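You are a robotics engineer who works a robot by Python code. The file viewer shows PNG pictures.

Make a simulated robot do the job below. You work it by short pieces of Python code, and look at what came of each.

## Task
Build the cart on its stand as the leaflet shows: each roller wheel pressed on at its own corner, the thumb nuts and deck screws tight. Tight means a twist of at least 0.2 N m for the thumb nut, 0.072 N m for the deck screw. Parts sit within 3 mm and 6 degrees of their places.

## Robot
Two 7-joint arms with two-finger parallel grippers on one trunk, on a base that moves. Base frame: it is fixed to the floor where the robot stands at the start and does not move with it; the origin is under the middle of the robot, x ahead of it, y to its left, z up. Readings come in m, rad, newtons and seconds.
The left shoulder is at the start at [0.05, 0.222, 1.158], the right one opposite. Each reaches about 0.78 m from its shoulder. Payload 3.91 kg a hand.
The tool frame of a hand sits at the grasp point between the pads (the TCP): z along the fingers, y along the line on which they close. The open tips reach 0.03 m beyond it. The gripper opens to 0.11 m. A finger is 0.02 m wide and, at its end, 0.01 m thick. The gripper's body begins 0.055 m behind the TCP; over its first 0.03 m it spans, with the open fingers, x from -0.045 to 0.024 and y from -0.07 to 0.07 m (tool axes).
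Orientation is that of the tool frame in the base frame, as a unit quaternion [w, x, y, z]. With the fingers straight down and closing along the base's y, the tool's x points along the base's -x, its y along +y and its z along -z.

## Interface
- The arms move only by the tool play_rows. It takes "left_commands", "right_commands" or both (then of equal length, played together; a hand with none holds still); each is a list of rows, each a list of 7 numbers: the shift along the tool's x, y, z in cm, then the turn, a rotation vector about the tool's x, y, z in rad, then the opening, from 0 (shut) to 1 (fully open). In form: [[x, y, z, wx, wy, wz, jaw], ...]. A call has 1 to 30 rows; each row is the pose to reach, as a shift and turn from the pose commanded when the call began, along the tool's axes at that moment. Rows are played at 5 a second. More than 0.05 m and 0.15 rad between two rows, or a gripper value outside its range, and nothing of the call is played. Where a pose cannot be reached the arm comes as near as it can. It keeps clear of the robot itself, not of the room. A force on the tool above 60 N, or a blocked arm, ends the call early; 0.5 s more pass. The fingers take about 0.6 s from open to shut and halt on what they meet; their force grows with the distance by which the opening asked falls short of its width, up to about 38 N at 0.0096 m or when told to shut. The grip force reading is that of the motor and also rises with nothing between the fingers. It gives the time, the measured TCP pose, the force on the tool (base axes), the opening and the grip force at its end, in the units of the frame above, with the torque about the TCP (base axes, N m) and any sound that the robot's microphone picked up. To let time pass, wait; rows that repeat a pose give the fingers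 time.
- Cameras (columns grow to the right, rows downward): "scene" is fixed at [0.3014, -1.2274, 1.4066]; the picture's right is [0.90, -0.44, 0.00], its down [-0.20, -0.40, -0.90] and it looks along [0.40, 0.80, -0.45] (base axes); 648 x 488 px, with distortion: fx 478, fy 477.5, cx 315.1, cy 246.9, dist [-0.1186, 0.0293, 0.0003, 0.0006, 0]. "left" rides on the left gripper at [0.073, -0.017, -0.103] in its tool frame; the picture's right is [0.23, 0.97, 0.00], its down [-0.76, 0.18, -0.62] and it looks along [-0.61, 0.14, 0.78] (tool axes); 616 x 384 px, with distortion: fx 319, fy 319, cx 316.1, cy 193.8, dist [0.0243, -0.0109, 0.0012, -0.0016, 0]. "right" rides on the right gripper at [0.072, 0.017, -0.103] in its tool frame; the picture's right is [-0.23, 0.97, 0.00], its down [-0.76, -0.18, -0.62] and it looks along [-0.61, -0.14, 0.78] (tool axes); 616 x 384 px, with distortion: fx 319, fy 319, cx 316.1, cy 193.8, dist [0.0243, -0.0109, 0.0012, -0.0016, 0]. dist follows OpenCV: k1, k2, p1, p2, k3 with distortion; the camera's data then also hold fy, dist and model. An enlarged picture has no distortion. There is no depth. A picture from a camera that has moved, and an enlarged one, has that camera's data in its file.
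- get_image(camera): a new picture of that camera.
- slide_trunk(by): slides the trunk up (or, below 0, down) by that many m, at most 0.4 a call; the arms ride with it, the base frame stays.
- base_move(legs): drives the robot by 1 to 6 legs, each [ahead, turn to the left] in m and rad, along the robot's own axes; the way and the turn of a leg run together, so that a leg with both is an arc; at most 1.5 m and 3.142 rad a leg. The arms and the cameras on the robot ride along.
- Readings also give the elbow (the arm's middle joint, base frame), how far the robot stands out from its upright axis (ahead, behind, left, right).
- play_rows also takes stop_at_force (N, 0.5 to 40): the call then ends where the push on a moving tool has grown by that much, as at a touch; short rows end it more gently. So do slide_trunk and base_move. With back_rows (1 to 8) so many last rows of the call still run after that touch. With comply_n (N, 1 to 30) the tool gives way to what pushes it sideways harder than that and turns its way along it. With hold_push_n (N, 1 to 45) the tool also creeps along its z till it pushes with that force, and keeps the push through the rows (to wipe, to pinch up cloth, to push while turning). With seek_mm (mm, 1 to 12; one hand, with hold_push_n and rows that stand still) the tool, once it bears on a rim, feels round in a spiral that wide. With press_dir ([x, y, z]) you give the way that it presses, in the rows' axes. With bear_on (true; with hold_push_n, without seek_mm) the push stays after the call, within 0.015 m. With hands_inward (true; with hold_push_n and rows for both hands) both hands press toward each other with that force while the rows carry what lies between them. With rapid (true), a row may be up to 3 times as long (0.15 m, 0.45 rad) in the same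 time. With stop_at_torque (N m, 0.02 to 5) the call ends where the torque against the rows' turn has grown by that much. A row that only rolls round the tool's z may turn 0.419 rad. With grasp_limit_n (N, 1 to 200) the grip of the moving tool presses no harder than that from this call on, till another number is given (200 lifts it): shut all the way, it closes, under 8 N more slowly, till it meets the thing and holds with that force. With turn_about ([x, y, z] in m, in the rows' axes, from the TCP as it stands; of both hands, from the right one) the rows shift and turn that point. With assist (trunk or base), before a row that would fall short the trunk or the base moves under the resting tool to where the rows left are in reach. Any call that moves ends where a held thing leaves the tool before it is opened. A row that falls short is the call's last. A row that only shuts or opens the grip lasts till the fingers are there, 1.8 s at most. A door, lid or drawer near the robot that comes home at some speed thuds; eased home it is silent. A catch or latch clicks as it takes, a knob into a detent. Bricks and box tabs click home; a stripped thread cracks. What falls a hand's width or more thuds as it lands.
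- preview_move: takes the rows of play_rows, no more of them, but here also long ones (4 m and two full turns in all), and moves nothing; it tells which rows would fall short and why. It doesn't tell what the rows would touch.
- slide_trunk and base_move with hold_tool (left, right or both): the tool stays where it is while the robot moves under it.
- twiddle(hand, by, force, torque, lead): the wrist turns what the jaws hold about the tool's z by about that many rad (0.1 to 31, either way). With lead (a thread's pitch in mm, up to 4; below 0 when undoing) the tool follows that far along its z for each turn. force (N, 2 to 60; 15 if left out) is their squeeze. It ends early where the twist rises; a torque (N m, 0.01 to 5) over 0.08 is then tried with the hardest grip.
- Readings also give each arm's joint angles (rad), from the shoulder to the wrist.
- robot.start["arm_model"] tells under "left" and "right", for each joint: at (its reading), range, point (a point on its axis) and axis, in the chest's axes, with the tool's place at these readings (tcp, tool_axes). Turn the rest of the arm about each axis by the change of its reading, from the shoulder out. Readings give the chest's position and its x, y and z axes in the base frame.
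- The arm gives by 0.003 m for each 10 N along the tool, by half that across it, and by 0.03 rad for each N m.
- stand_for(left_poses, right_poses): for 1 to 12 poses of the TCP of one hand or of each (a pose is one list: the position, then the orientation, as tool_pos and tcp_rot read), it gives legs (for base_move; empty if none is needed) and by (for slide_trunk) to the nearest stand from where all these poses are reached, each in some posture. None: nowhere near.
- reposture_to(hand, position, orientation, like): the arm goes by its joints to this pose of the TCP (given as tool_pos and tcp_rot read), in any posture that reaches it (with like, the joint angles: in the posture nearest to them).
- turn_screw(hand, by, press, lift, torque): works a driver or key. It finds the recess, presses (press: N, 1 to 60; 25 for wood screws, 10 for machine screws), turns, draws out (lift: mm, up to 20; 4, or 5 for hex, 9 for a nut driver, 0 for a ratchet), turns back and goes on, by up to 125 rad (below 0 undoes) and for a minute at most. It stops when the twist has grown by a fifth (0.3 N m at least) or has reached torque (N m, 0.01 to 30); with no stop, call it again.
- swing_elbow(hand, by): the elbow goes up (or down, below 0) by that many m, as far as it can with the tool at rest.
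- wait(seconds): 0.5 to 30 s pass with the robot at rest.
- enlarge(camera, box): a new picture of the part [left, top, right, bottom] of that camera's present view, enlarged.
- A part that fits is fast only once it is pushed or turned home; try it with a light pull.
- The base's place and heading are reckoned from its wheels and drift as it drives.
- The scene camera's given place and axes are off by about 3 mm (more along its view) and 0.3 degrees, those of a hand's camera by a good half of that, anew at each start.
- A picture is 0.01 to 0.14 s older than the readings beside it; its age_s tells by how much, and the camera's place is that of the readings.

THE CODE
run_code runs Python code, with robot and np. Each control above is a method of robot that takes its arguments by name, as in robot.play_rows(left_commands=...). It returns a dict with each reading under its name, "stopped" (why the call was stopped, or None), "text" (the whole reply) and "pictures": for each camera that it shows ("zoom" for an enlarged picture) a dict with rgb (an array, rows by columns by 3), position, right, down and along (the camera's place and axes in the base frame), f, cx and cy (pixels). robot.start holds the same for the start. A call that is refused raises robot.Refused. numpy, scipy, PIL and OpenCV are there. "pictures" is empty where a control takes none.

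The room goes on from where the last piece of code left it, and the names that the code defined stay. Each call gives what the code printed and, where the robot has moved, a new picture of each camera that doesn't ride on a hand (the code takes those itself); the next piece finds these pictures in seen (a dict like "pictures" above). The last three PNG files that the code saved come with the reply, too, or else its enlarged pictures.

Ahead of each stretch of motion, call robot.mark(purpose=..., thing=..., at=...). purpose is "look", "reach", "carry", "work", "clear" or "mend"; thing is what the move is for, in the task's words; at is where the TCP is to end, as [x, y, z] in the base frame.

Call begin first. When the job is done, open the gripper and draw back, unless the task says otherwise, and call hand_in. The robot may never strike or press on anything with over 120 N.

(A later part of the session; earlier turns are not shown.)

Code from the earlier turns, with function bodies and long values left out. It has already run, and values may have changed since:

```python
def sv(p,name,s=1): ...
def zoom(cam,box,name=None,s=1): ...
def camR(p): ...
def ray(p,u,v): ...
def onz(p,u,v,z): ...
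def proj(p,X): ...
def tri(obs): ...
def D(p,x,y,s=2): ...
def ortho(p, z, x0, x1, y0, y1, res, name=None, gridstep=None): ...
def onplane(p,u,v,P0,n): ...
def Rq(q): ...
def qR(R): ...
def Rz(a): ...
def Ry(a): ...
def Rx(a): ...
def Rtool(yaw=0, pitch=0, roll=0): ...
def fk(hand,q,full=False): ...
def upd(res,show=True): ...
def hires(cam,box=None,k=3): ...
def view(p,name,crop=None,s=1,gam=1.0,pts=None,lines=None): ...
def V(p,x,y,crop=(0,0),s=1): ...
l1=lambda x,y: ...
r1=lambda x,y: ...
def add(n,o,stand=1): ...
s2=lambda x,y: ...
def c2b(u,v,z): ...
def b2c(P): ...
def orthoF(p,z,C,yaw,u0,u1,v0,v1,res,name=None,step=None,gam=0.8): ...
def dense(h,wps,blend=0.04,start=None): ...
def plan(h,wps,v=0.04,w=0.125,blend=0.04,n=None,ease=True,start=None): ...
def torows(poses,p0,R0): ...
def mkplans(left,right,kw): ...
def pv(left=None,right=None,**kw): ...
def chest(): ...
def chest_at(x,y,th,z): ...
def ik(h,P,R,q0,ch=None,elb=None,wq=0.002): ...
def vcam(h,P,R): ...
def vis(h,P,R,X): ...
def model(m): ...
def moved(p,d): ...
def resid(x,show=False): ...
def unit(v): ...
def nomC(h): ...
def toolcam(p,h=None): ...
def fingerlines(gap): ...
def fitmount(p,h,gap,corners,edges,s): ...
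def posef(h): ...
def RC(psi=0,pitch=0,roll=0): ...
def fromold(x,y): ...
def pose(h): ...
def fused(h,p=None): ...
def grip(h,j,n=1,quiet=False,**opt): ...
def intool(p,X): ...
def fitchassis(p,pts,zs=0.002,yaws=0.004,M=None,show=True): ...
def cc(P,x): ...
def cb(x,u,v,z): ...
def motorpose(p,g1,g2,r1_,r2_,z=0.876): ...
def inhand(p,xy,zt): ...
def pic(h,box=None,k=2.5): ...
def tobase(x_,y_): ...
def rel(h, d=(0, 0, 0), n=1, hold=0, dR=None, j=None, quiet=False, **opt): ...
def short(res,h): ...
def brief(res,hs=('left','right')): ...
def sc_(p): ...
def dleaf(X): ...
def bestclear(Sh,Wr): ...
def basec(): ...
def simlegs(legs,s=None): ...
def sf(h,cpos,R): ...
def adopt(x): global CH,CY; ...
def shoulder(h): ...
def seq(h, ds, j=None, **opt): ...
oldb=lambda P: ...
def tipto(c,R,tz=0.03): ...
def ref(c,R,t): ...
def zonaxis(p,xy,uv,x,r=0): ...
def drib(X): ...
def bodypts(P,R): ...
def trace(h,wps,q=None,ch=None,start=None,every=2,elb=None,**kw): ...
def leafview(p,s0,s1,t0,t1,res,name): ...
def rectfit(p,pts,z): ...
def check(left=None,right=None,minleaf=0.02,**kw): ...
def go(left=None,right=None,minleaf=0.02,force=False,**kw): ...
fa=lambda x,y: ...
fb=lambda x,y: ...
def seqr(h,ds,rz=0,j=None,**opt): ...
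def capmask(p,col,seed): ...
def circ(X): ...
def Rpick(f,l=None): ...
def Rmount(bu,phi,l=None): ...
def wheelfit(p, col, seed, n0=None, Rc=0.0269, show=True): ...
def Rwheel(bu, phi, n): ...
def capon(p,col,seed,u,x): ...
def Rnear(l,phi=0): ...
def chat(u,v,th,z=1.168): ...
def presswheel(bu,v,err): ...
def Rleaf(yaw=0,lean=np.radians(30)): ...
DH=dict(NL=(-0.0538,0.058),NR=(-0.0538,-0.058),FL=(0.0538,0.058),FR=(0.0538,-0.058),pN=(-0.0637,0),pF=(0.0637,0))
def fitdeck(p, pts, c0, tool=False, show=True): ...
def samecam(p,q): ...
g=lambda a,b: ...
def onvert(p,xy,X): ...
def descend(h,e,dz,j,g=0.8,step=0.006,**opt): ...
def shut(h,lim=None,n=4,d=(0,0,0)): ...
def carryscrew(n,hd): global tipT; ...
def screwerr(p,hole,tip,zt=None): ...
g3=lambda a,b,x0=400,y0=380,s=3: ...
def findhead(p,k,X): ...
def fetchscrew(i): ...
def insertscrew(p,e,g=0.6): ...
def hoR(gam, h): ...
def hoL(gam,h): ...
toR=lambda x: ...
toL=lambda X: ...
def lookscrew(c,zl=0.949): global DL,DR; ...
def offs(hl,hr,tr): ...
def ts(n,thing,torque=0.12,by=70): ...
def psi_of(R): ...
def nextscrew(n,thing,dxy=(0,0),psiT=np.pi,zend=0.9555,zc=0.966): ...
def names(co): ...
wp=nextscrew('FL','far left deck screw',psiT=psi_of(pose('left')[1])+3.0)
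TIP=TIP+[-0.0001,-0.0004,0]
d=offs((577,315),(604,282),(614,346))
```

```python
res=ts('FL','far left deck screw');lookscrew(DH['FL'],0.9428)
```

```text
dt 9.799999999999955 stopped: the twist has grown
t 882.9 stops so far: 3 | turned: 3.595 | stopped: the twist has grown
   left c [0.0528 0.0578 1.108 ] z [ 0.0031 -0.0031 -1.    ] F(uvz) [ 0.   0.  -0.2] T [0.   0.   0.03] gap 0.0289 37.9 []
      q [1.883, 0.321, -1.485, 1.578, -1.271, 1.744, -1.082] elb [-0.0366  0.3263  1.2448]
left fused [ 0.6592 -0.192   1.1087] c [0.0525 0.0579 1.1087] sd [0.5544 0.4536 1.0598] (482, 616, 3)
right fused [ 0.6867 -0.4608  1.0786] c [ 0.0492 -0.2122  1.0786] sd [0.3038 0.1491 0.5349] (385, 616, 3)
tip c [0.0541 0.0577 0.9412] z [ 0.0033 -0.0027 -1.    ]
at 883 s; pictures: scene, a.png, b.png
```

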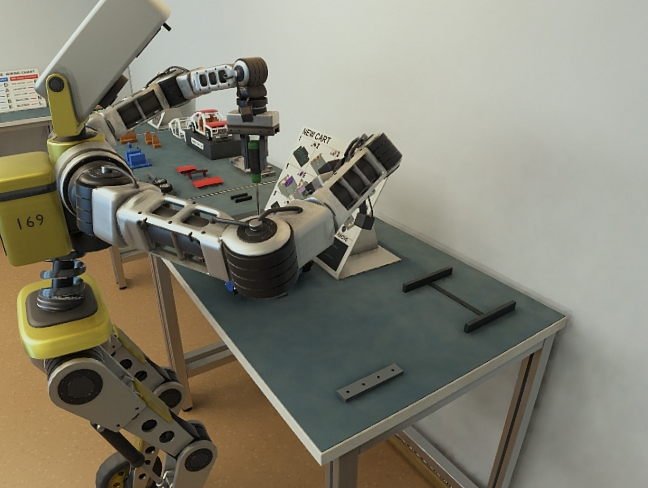

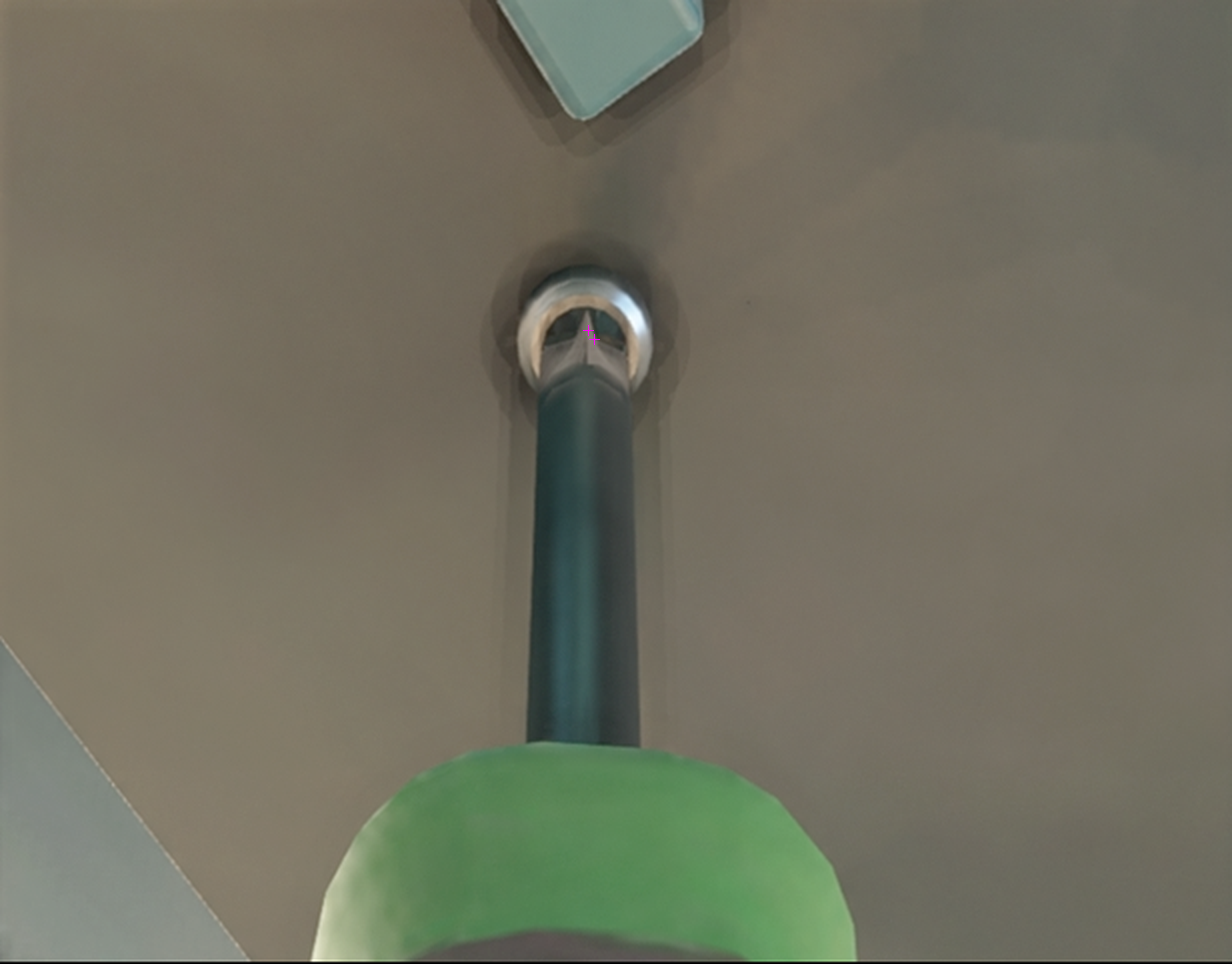

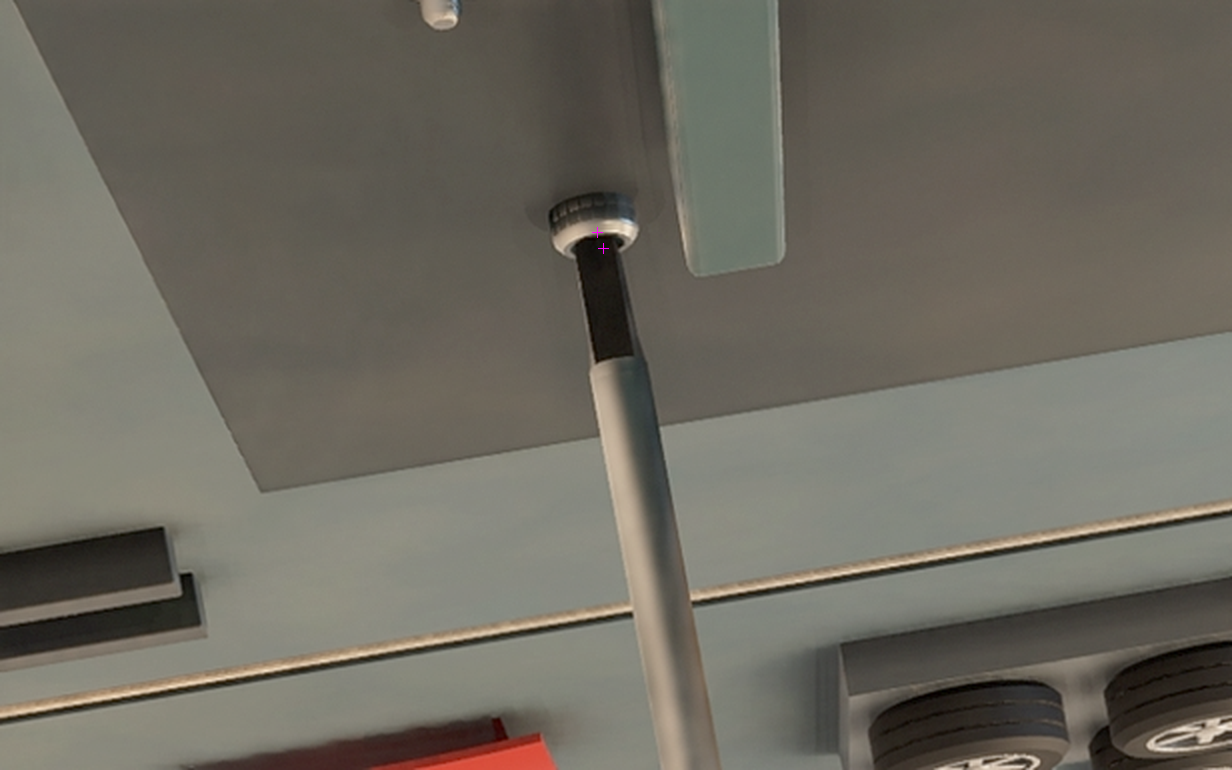

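```python
wp=nextscrew('NL','near left deck screw',psiT=min(2.9,psi_of(pose('left')[1])+3.0))
robot.mark(purpose='carry',thing='screwdriver to the near left deck screw',at=[float(a) for a in wp[-1][0]])
res=go(left=wp,v=0.012,w=0.145,blend=0.004)
lookscrew(DH['NL'],0.9475)
```

```text
psi 0.744187901026788 -> 2.9
[[ 0.0541  0.0577  0.9477]
 [ 0.0445  0.0577  0.9633]
 [ 0.0198  0.0578  0.9669]
 [-0.0107  0.0579  0.9674]
 [-0.0391  0.058   0.9654]
 [-0.0533  0.058   0.9594]]
0 [0.052 0.058 1.115] q [ 1.9   0.32 -1.48  1.57 -1.26  1.76 -1.08] err 0.000 elb [-0.04  0.33  1.24] leaf: fore 0.316 body 0.185 cam 0.310 rib 0.219 lowz 1.170 maxu 0.121
8 [-0.001  0.057  1.135] q [ 2.06  0.35 -1.55  1.73 -1.09  1.68  0.17] err 0.000 elb [-0.06  0.34  1.28] leaf: fore 0.370 body 0.251 cam 0.290 rib 0.271 lowz 1.190 maxu 0.056
16 [-0.053  0.057  1.123] q [ 2.23  0.38 -1.68  1.93 -0.95  1.5   1.28] err 0.000 elb [-0.08  0.34  1.32] leaf: fore 0.407 body 0.310 cam 0.297 rib 0.315 lowz 1.178 maxu -0.013
left end c [-0.0531  0.0572  1.123 ] box [-0.053  0.057  1.115] [0.052 0.058 1.135] leaf min 0.185 (row 0) lowest 1.085 17 rows
t 886.5 stops so far: 3
   left c [-0.053   0.0573  1.1217] z [ 0.0017  0.0012 -1.    ] F(uvz) [-0.  -0.4 -0.7] T [ 0.018 -0.022  0.01 ] gap 0.0289 37.8 []
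      q [2.231, 0.375, -1.688, 1.934, -0.951, 1.491, 1.272] elb [-0.0882  0.3445  1.3208]
left fused [ 0.5541 -0.2046  1.1221] c [-0.0534  0.0574  1.1221] sd [0.5916 0.5347 0.4925] (482, 616, 3)
right fused [ 0.6867 -0.4607  1.0783] c [ 0.0493 -0.2121  1.0783] sd [0.3479 0.15   0.634 ] (385, 616, 3)
tip c [-0.0539  0.0583  0.9546] z [ 0.0014  0.0008 -1.    ]
at 887 s; pictures: scene, a.png, b.png
```

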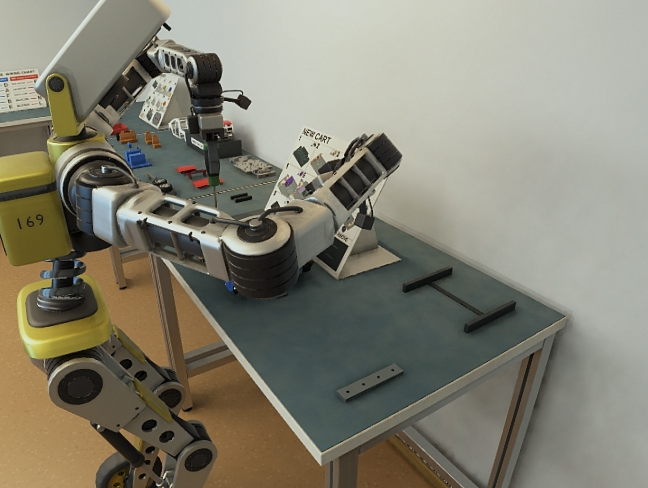

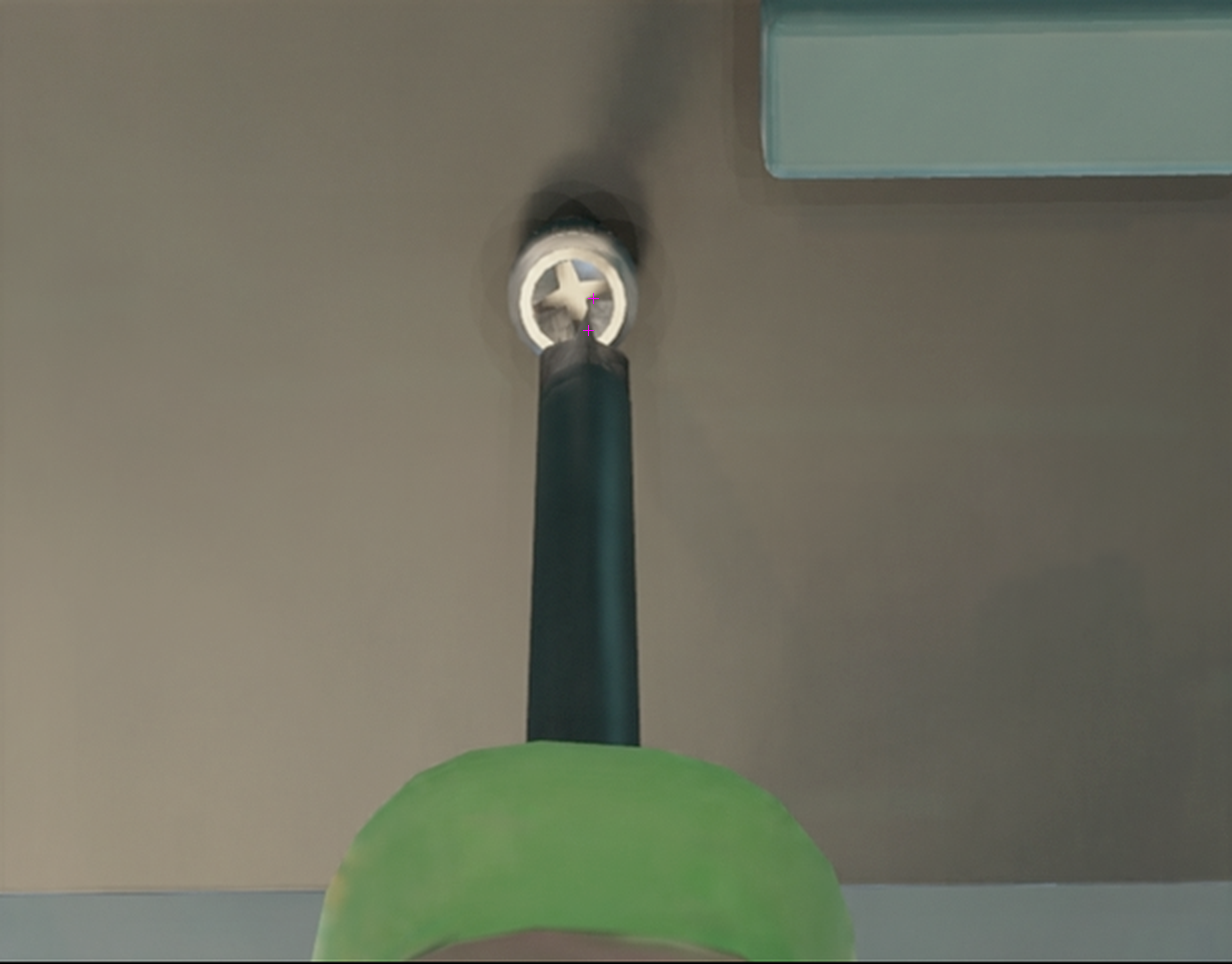

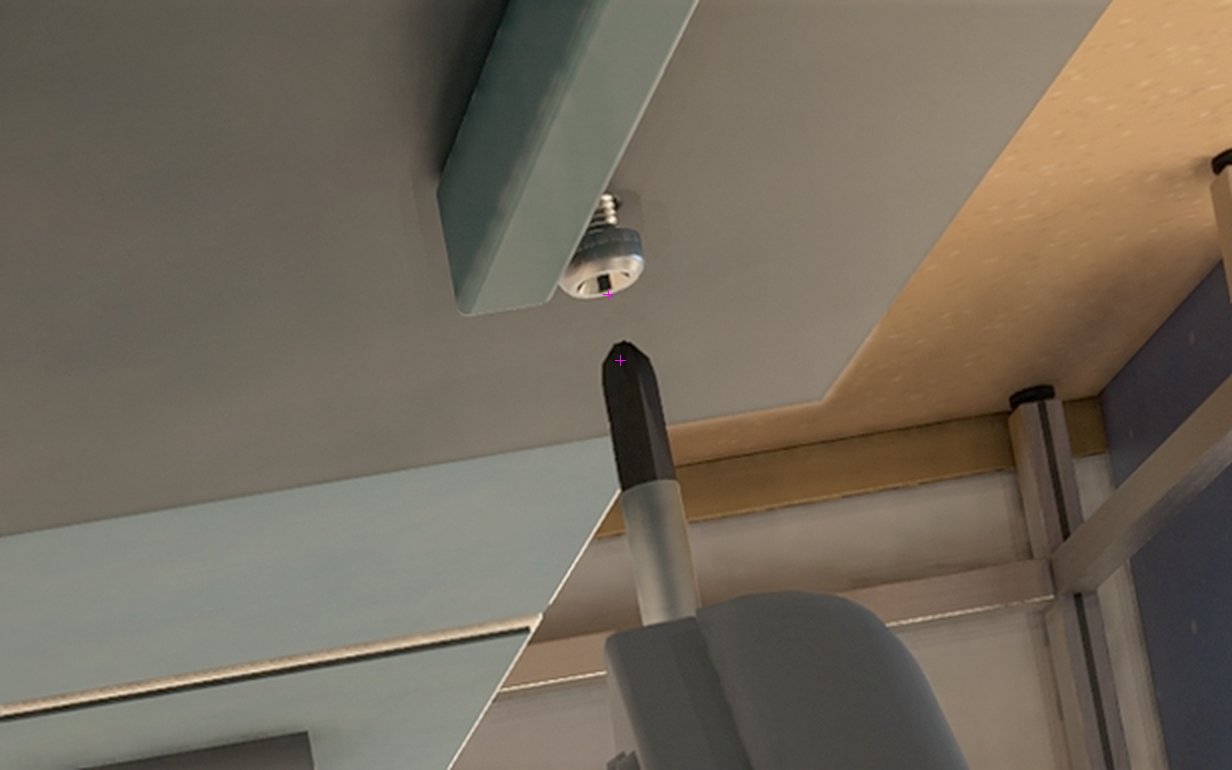

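```python
d=offs((573,301),(603,282),(624,341))
if np.hypot(d[0],d[1])<0.0016 and -0.0098<d[2]<-0.003:
    res=ts('NL','near left deck screw');lookscrew(DH['NL'],0.9455)
```

```text
head [-0.0542  0.0595  0.9456] [0.28, 0.28] tip [-0.0546  0.0583  0.9525] [0.07, 0.07] head-tip mm [ 0.4  1.2 -6.9]
left only [ 0.   1.1 -6.9]
dt 61.39999999999998 stopped: None
t 947.9 stops so far: 3 | turned: 16.912
   left c [-0.0532  0.0586  1.1157] z [-0.0059  0.0066 -1.    ] F(uvz) [-0.4 -1.  -0.9] T [-0.008  0.021  0.02 ] gap 0.0289 38.0 []
      q [1.768, 0.33, -1.225, 1.943, -1.227, 1.88, -2.283] elb [-0.0301  0.3298  1.2118]
left fused [ 0.5538 -0.2036  1.1162] c [-0.0536  0.0584  1.1162] sd [0.4183 0.3887 0.8334] (482, 616, 3)
right fused [ 0.6867 -0.4604  1.0786] c [ 0.0493 -0.2118  1.0786] sd [0.2569 0.2653 0.6169] (385, 616, 3)
tip c [-0.0545  0.0585  0.9487] z [-0.0062  0.0069 -1.    ]
at 948 s; pictures: scene, a.png, b.png
```

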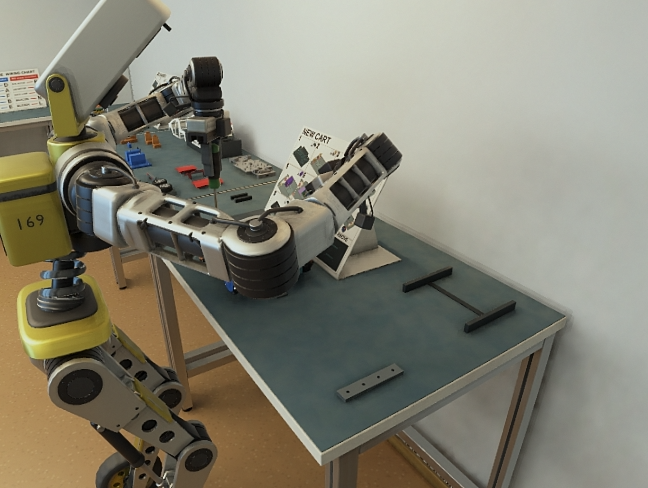

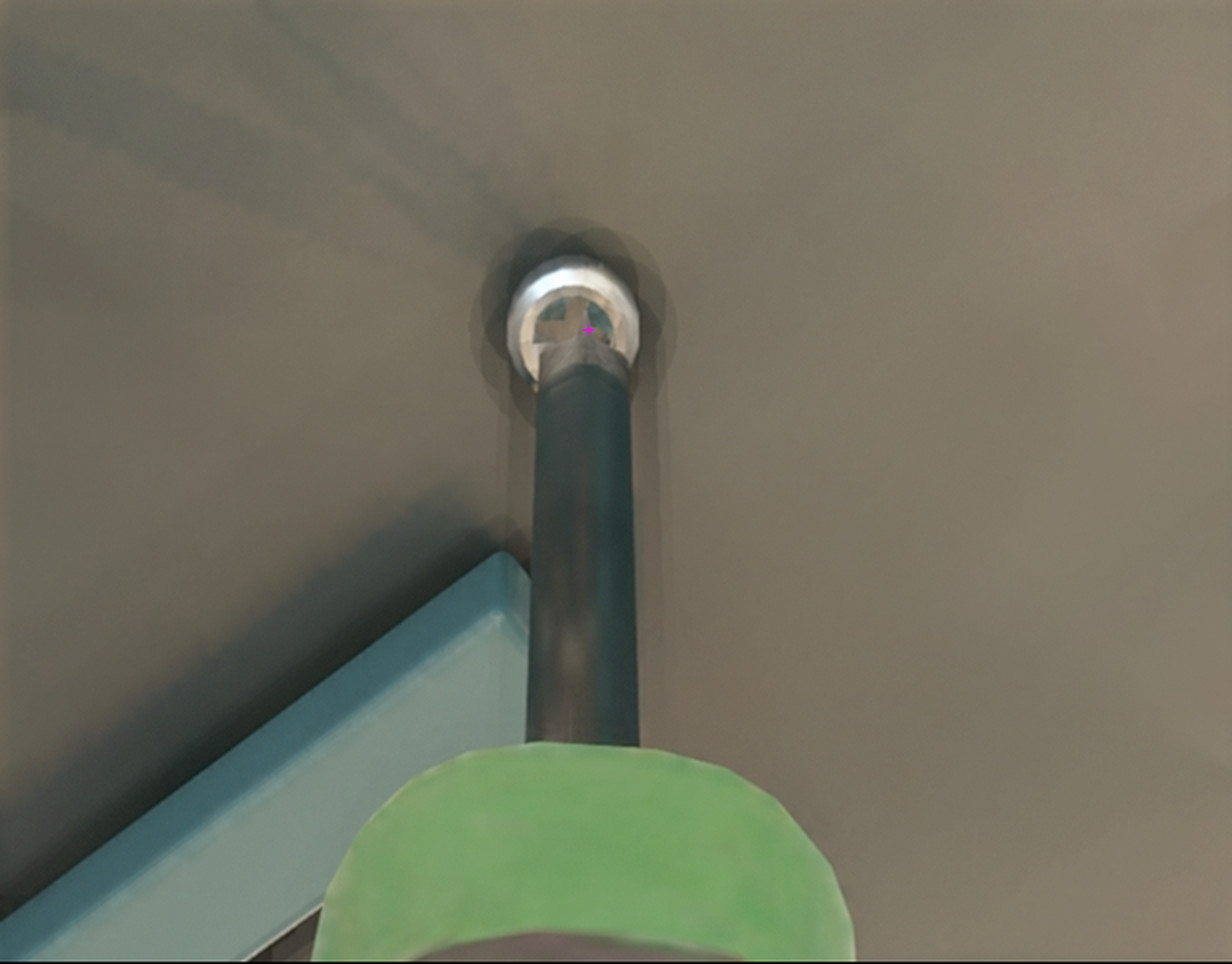

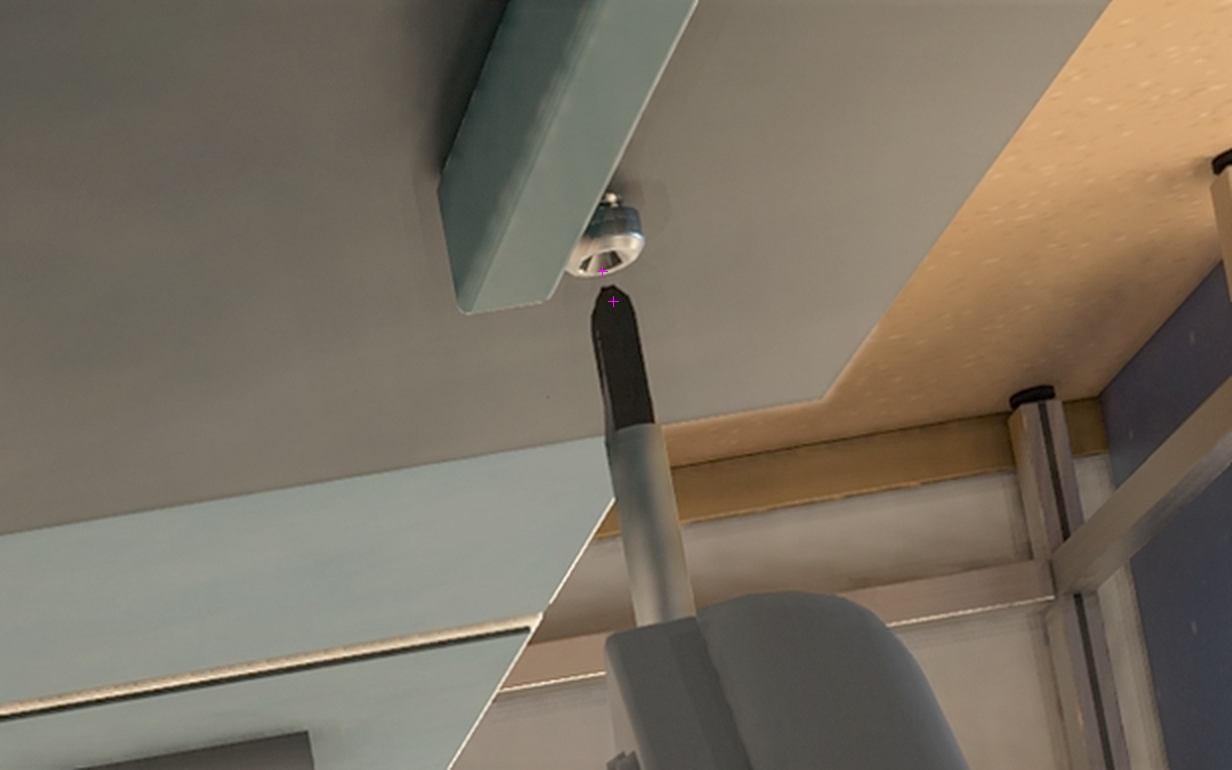

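```python
res=ts('NL','near left deck screw');lookscrew(DH['NL'],0.9428)
```

```text
dt 44.5 stopped: the twist has grown
t 992.4 stops so far: 3 | turned: 15.254 | stopped: the twist has grown
   left c [-0.054   0.0567  1.1086] z [ 0.0165 -0.0036 -0.9999] F(uvz) [-1.2 -0.9  0.6] T [-0.031  0.084 -0.02 ] gap 0.0289 37.7 []
      q [2.246, 0.379, -1.735, 1.981, -0.969, 1.426, 1.089] elb [-0.086   0.3444  1.3267]
left fused [ 0.5525 -0.2052  1.1089] c [-0.055   0.057   1.1089] sd [1.521  0.4141 0.3671] (482, 616, 3)
right fused [ 0.687  -0.4613  1.0791] c [ 0.0495 -0.2127  1.0791] sd [0.5002 0.597  0.6512] (385, 616, 3)
tip c [-0.0529  0.0573  0.9414] z [ 0.0161 -0.0038 -0.9999]
at 992 s; pictures: scene, a.png, b.png
```

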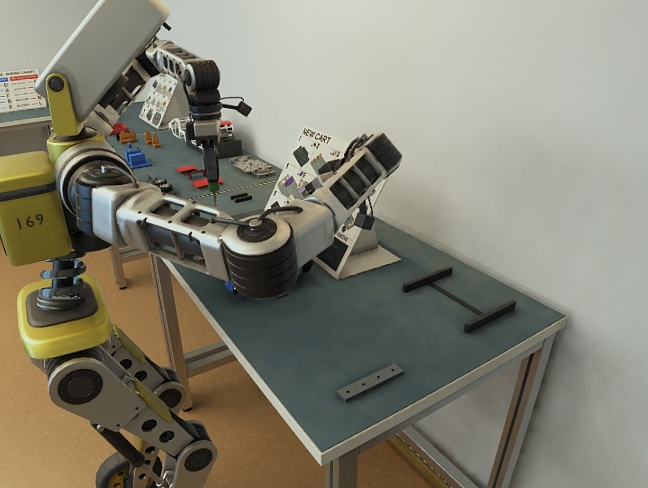

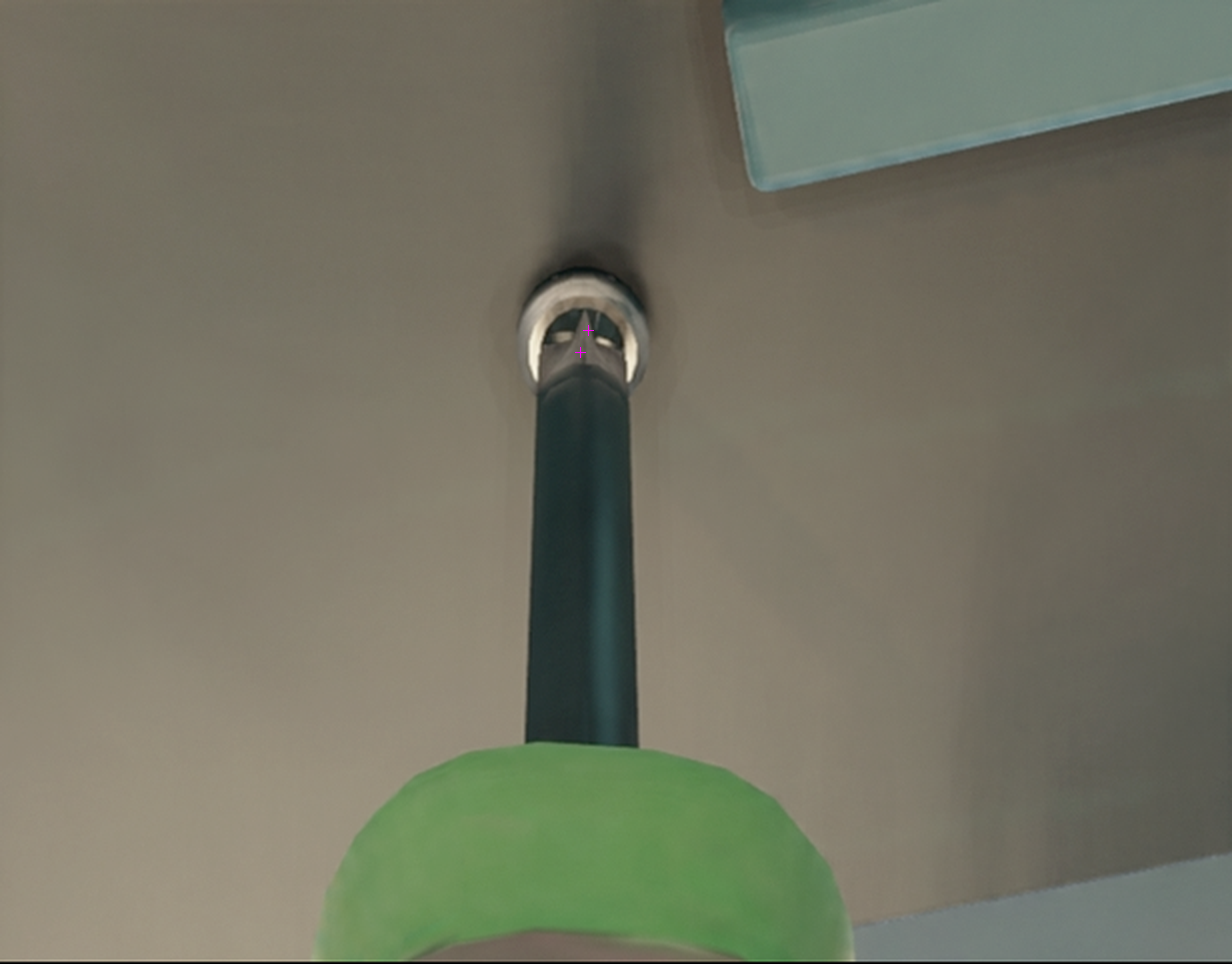

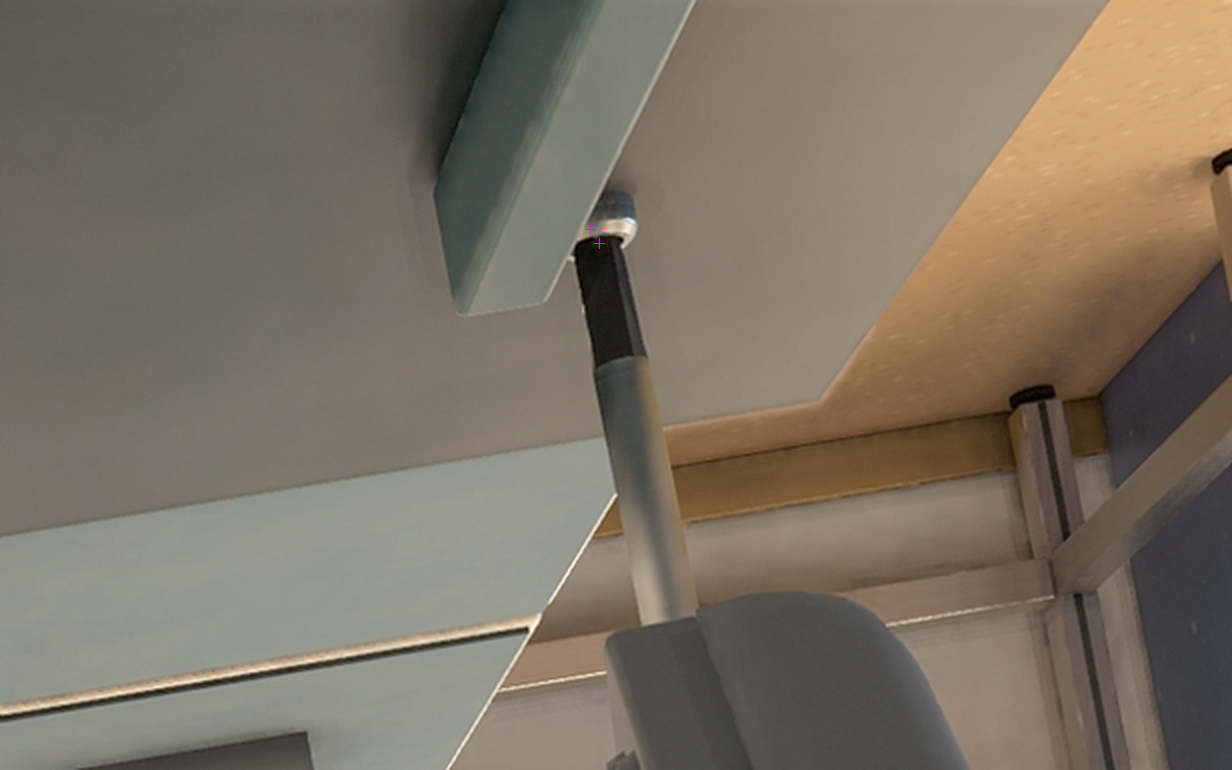

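```python
wp=nextscrew('NR','near right deck screw',psiT=2.9,dxy=(0,0.0003))
robot.mark(purpose='carry',thing='screwdriver to the near right deck screw',at=[float(a) for a in wp[-1][0]])
res=go(left=wp,v=0.015,w=0.145,blend=0.004)
lookscrew(DH['NR'],0.9475)
```

```text
psi 2.7033069298657817 -> 2.9
[[-0.0529  0.0573  0.9479]
 [-0.0531  0.0332  0.9663]
 [-0.0534 -0.0025  0.9679]
 [-0.0536 -0.0382  0.966 ]
 [-0.0538 -0.0577  0.9555]]
0 [-0.055  0.057  1.115] q [ 2.26  0.38 -1.73  1.97 -0.96  1.44  1.08] err 0.000 elb [-0.09  0.34  1.33] leaf: fore 0.407 body 0.301 cam 0.298 rib 0.310 lowz 1.170 maxu -0.012
8 [-0.053 -0.027  1.134] q [ 2.28  0.09 -1.7   1.68 -0.87  1.46  1.22] err 0.000 elb [-0.08  0.26  1.34] leaf: fore 0.410 body 0.310 cam 0.300 rib 0.317 lowz 1.189 maxu -0.013
12 [-0.053 -0.058  1.123] q [ 2.26 -0.01 -1.72  1.59 -0.87  1.43  1.28] err 0.000 elb [-0.08  0.23  1.34] leaf: fore 0.403 body 0.306 cam 0.293 rib 0.307 lowz 1.178 maxu -0.013
left end c [-0.0531 -0.0585  1.123 ] box [-0.055 -0.058  1.117] [-0.052  0.057  1.135] leaf min 0.292 (row 10) lowest 1.087 11 rows
t 994.9 stops so far: 3
   left c [-0.0534 -0.057   1.1216] z [ 0.0007 -0.0058 -1.    ] F(uvz) [-0.9  0.7 -0.6] T [ 0.019 -0.012  0.04 ] gap 0.0289 38.0 []
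      q [2.262, -0.012, -1.723, 1.597, -0.876, 1.424, 1.278] elb [-0.0815  0.2274  1.3396]
left fused [ 0.567  -0.3184  1.1221] c [-0.0535 -0.0571  1.1221] sd [0.101  0.2935 0.7036] (482, 616, 3)
right fused [ 0.6868 -0.4604  1.0786] c [ 0.0494 -0.2118  1.0786] sd [0.1932 0.2215 0.4771] (385, 616, 3)
tip c [-0.054  -0.0573  0.9546] z [ 0.0011 -0.0058 -1.    ]
at 995 s; pictures: scene, a.png, b.png
```

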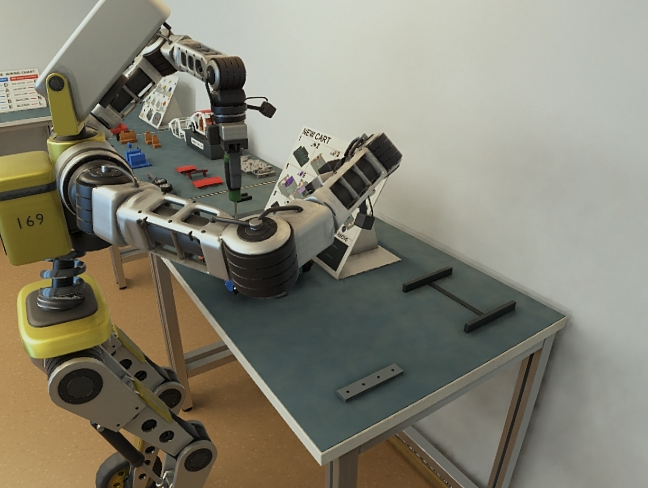

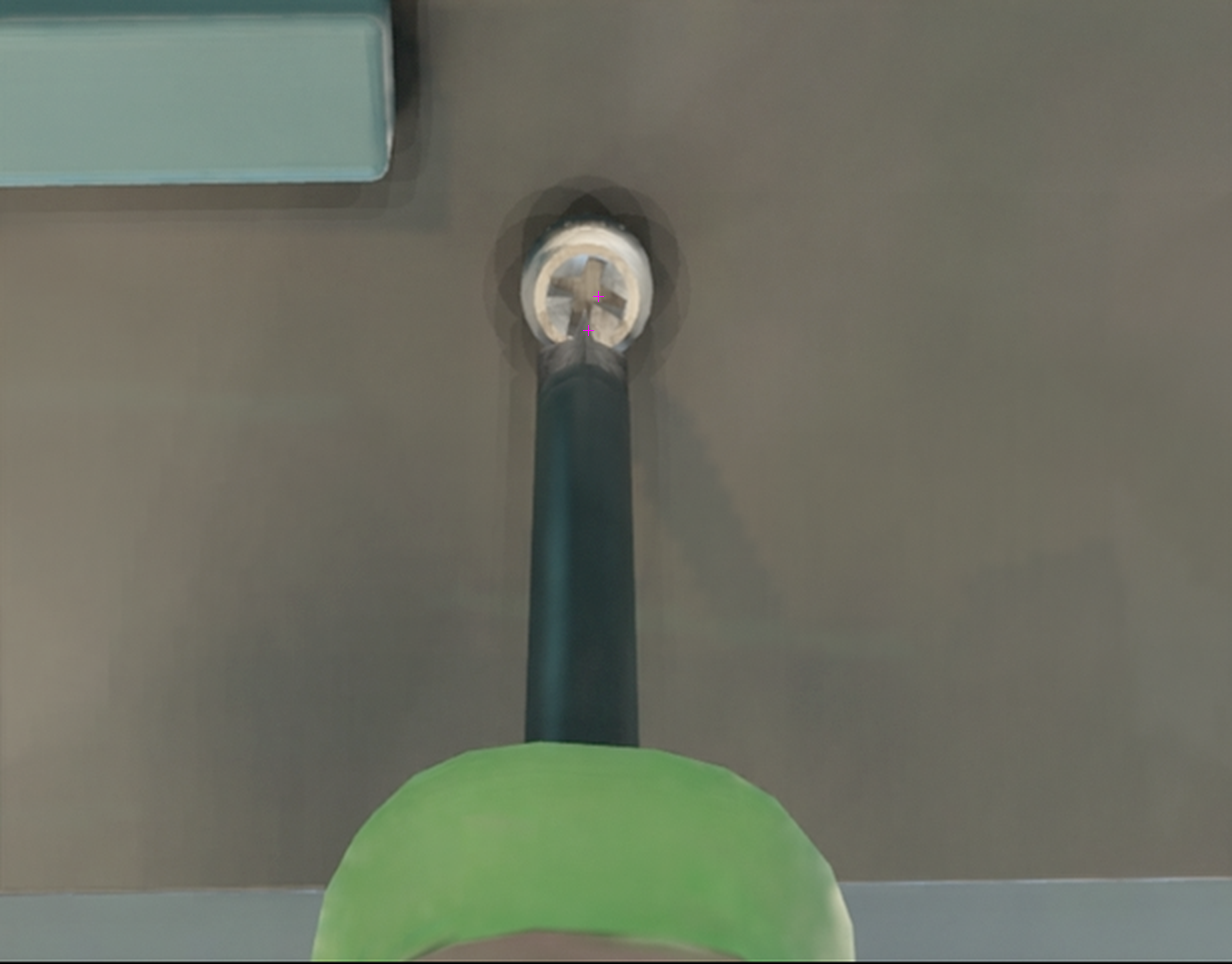

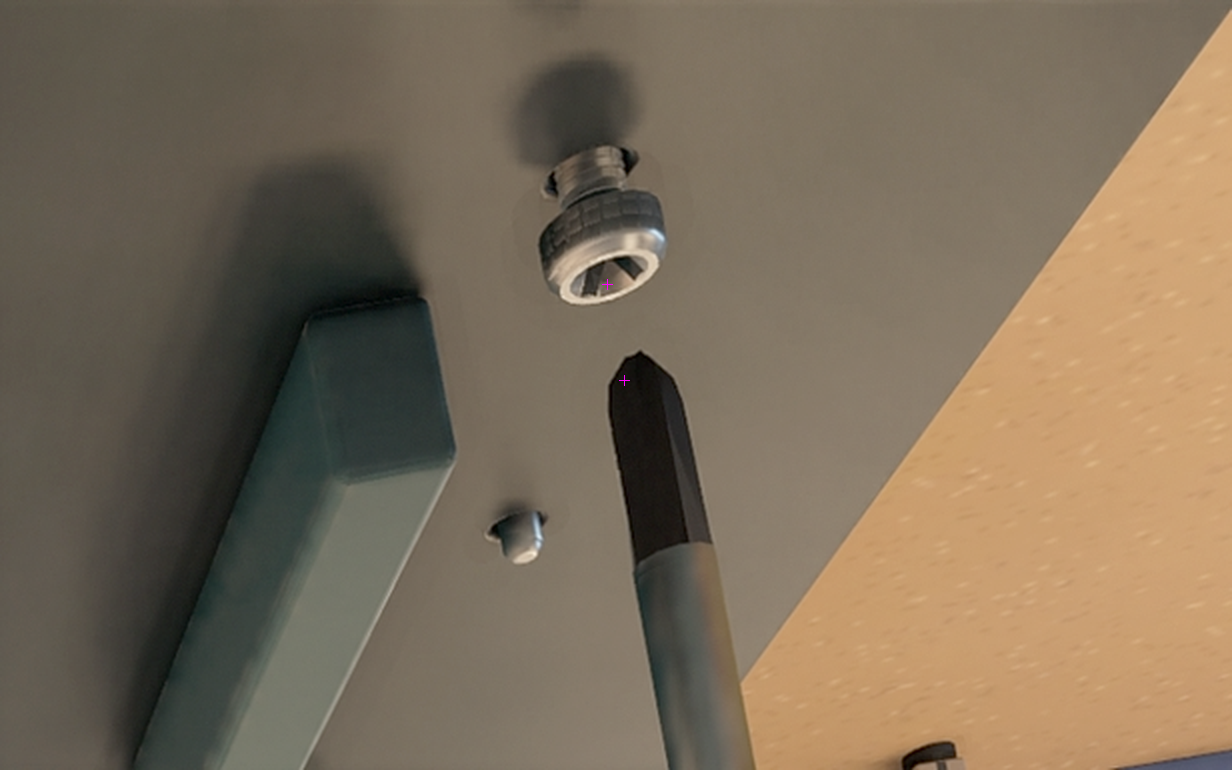

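```python
d=offs((587,297),(609,276),(638,354))
if np.hypot(d[0],d[1])<0.0016 and -0.0098<d[2]<-0.003:
    res=ts('NR','near right deck screw');lookscrew(DH['NR'],0.9455)
```

```text
head [-0.0542 -0.0573  0.9465] [0.12, 0.12] tip [-0.0549 -0.0574  0.9528] [0.39, 0.39] head-tip mm [ 0.7  0.1 -6.3]
left only [ 0.4  0.1 -6.3]
dt 62.10000000000002 stopped: None
t 1057.0 stops so far: 3 | turned: 17.087
   left c [-0.0531 -0.0578  1.1155] z [-0.0069  0.006  -1.    ] F(uvz) [ 0.6 -0.7 -0.8] T [-0.014 -0.039  0.01 ] gap 0.0289 37.8 []
      q [1.861, -0.035, -1.339, 1.597, -1.262, 1.78, -2.203] elb [-0.0316  0.2225  1.2396]
left fused [ 0.567  -0.3189  1.1159] c [-0.0535 -0.0576  1.1159] sd [0.6671 0.274  0.8155] (482, 616, 3)
right fused [ 0.6871 -0.4607  1.0792] c [ 0.0497 -0.2122  1.0792] sd [0.4014 0.1469 0.6087] (385, 616, 3)
tip c [-0.0545 -0.0577  0.9484] z [-0.007  0.006 -1.   ]
at 1057 s; pictures: scene, a.png, b.png
```

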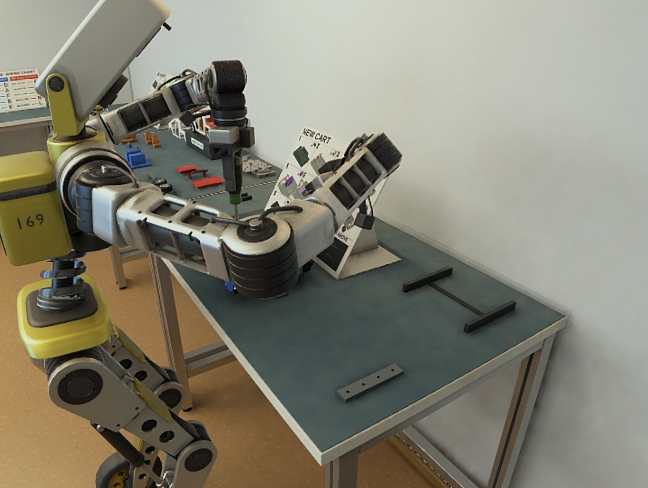

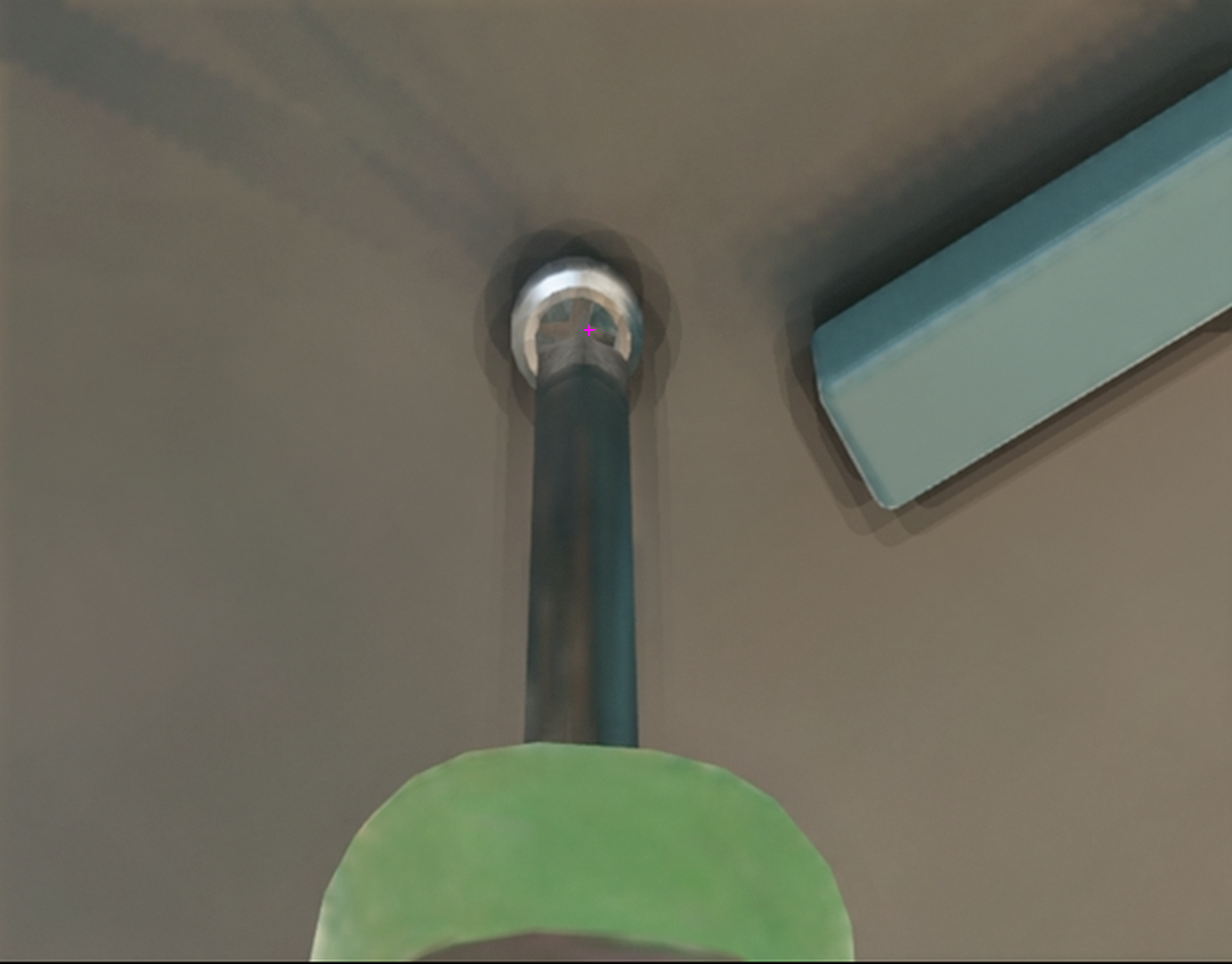

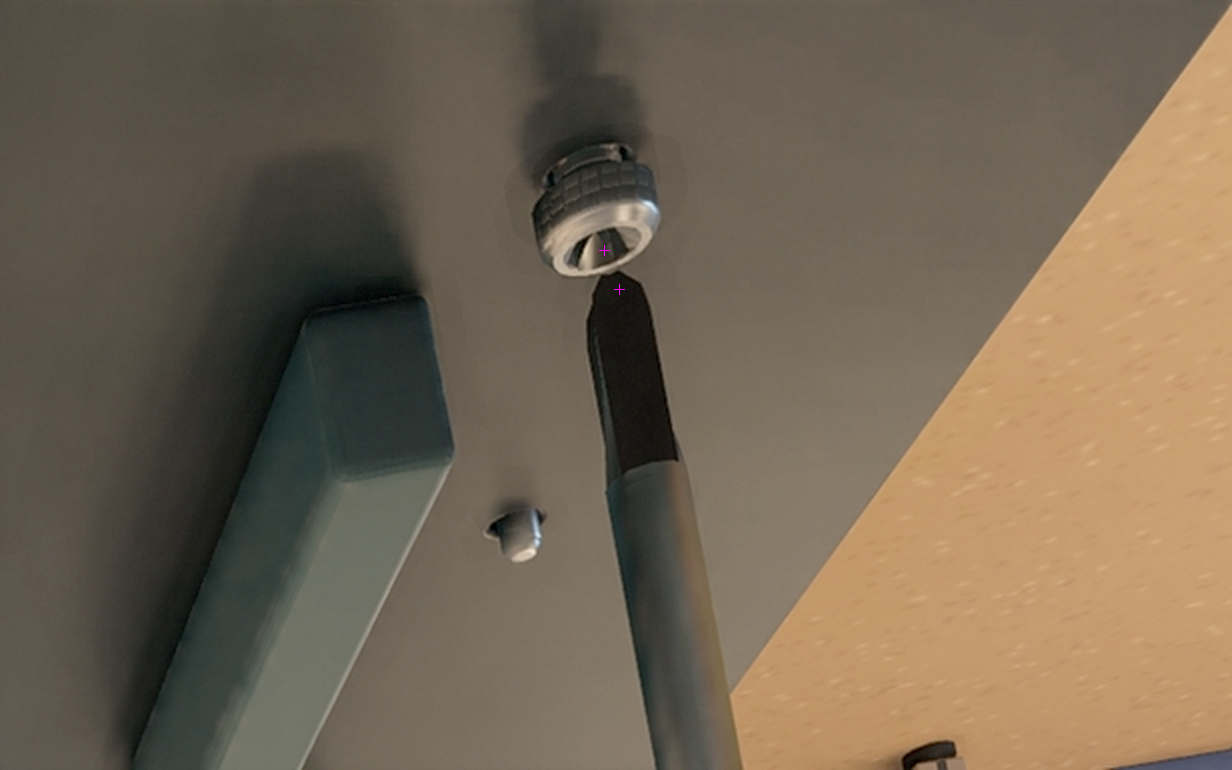

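```python
res=ts('NR','near right deck screw');lookscrew(DH['NR'],0.9428)
```

```text
dt 42.0 stopped: the twist has grown
t 1099.0 stops so far: 3 | turned: 16.127 | stopped: the twist has grown
   left c [-0.0552 -0.0592  1.109 ] z [ 0.0114 -0.0085 -0.9999] F(uvz) [-0.1 -0.4  0.7] T [-0.008  0.021  0.02 ] gap 0.0289 38.6 []
      q [2.225, -0.009, -1.71, 1.63, -0.929, 1.41, 0.714] elb [-0.0762  0.2308  1.3303]
left fused [ 0.5651 -0.3205  1.1095] c [-0.0556 -0.059   1.1095] sd [0.6154 0.2528 0.7451] (482, 616, 3)
right fused [ 0.6865 -0.4612  1.079 ] c [ 0.049  -0.2126  1.079 ] sd [0.3038 0.6511 0.5041] (385, 616, 3)
tip c [-0.0539 -0.0593  0.942 ] z [ 0.011  -0.0081 -0.9999]
at 1099 s; pictures: scene, a.png, b.png
```

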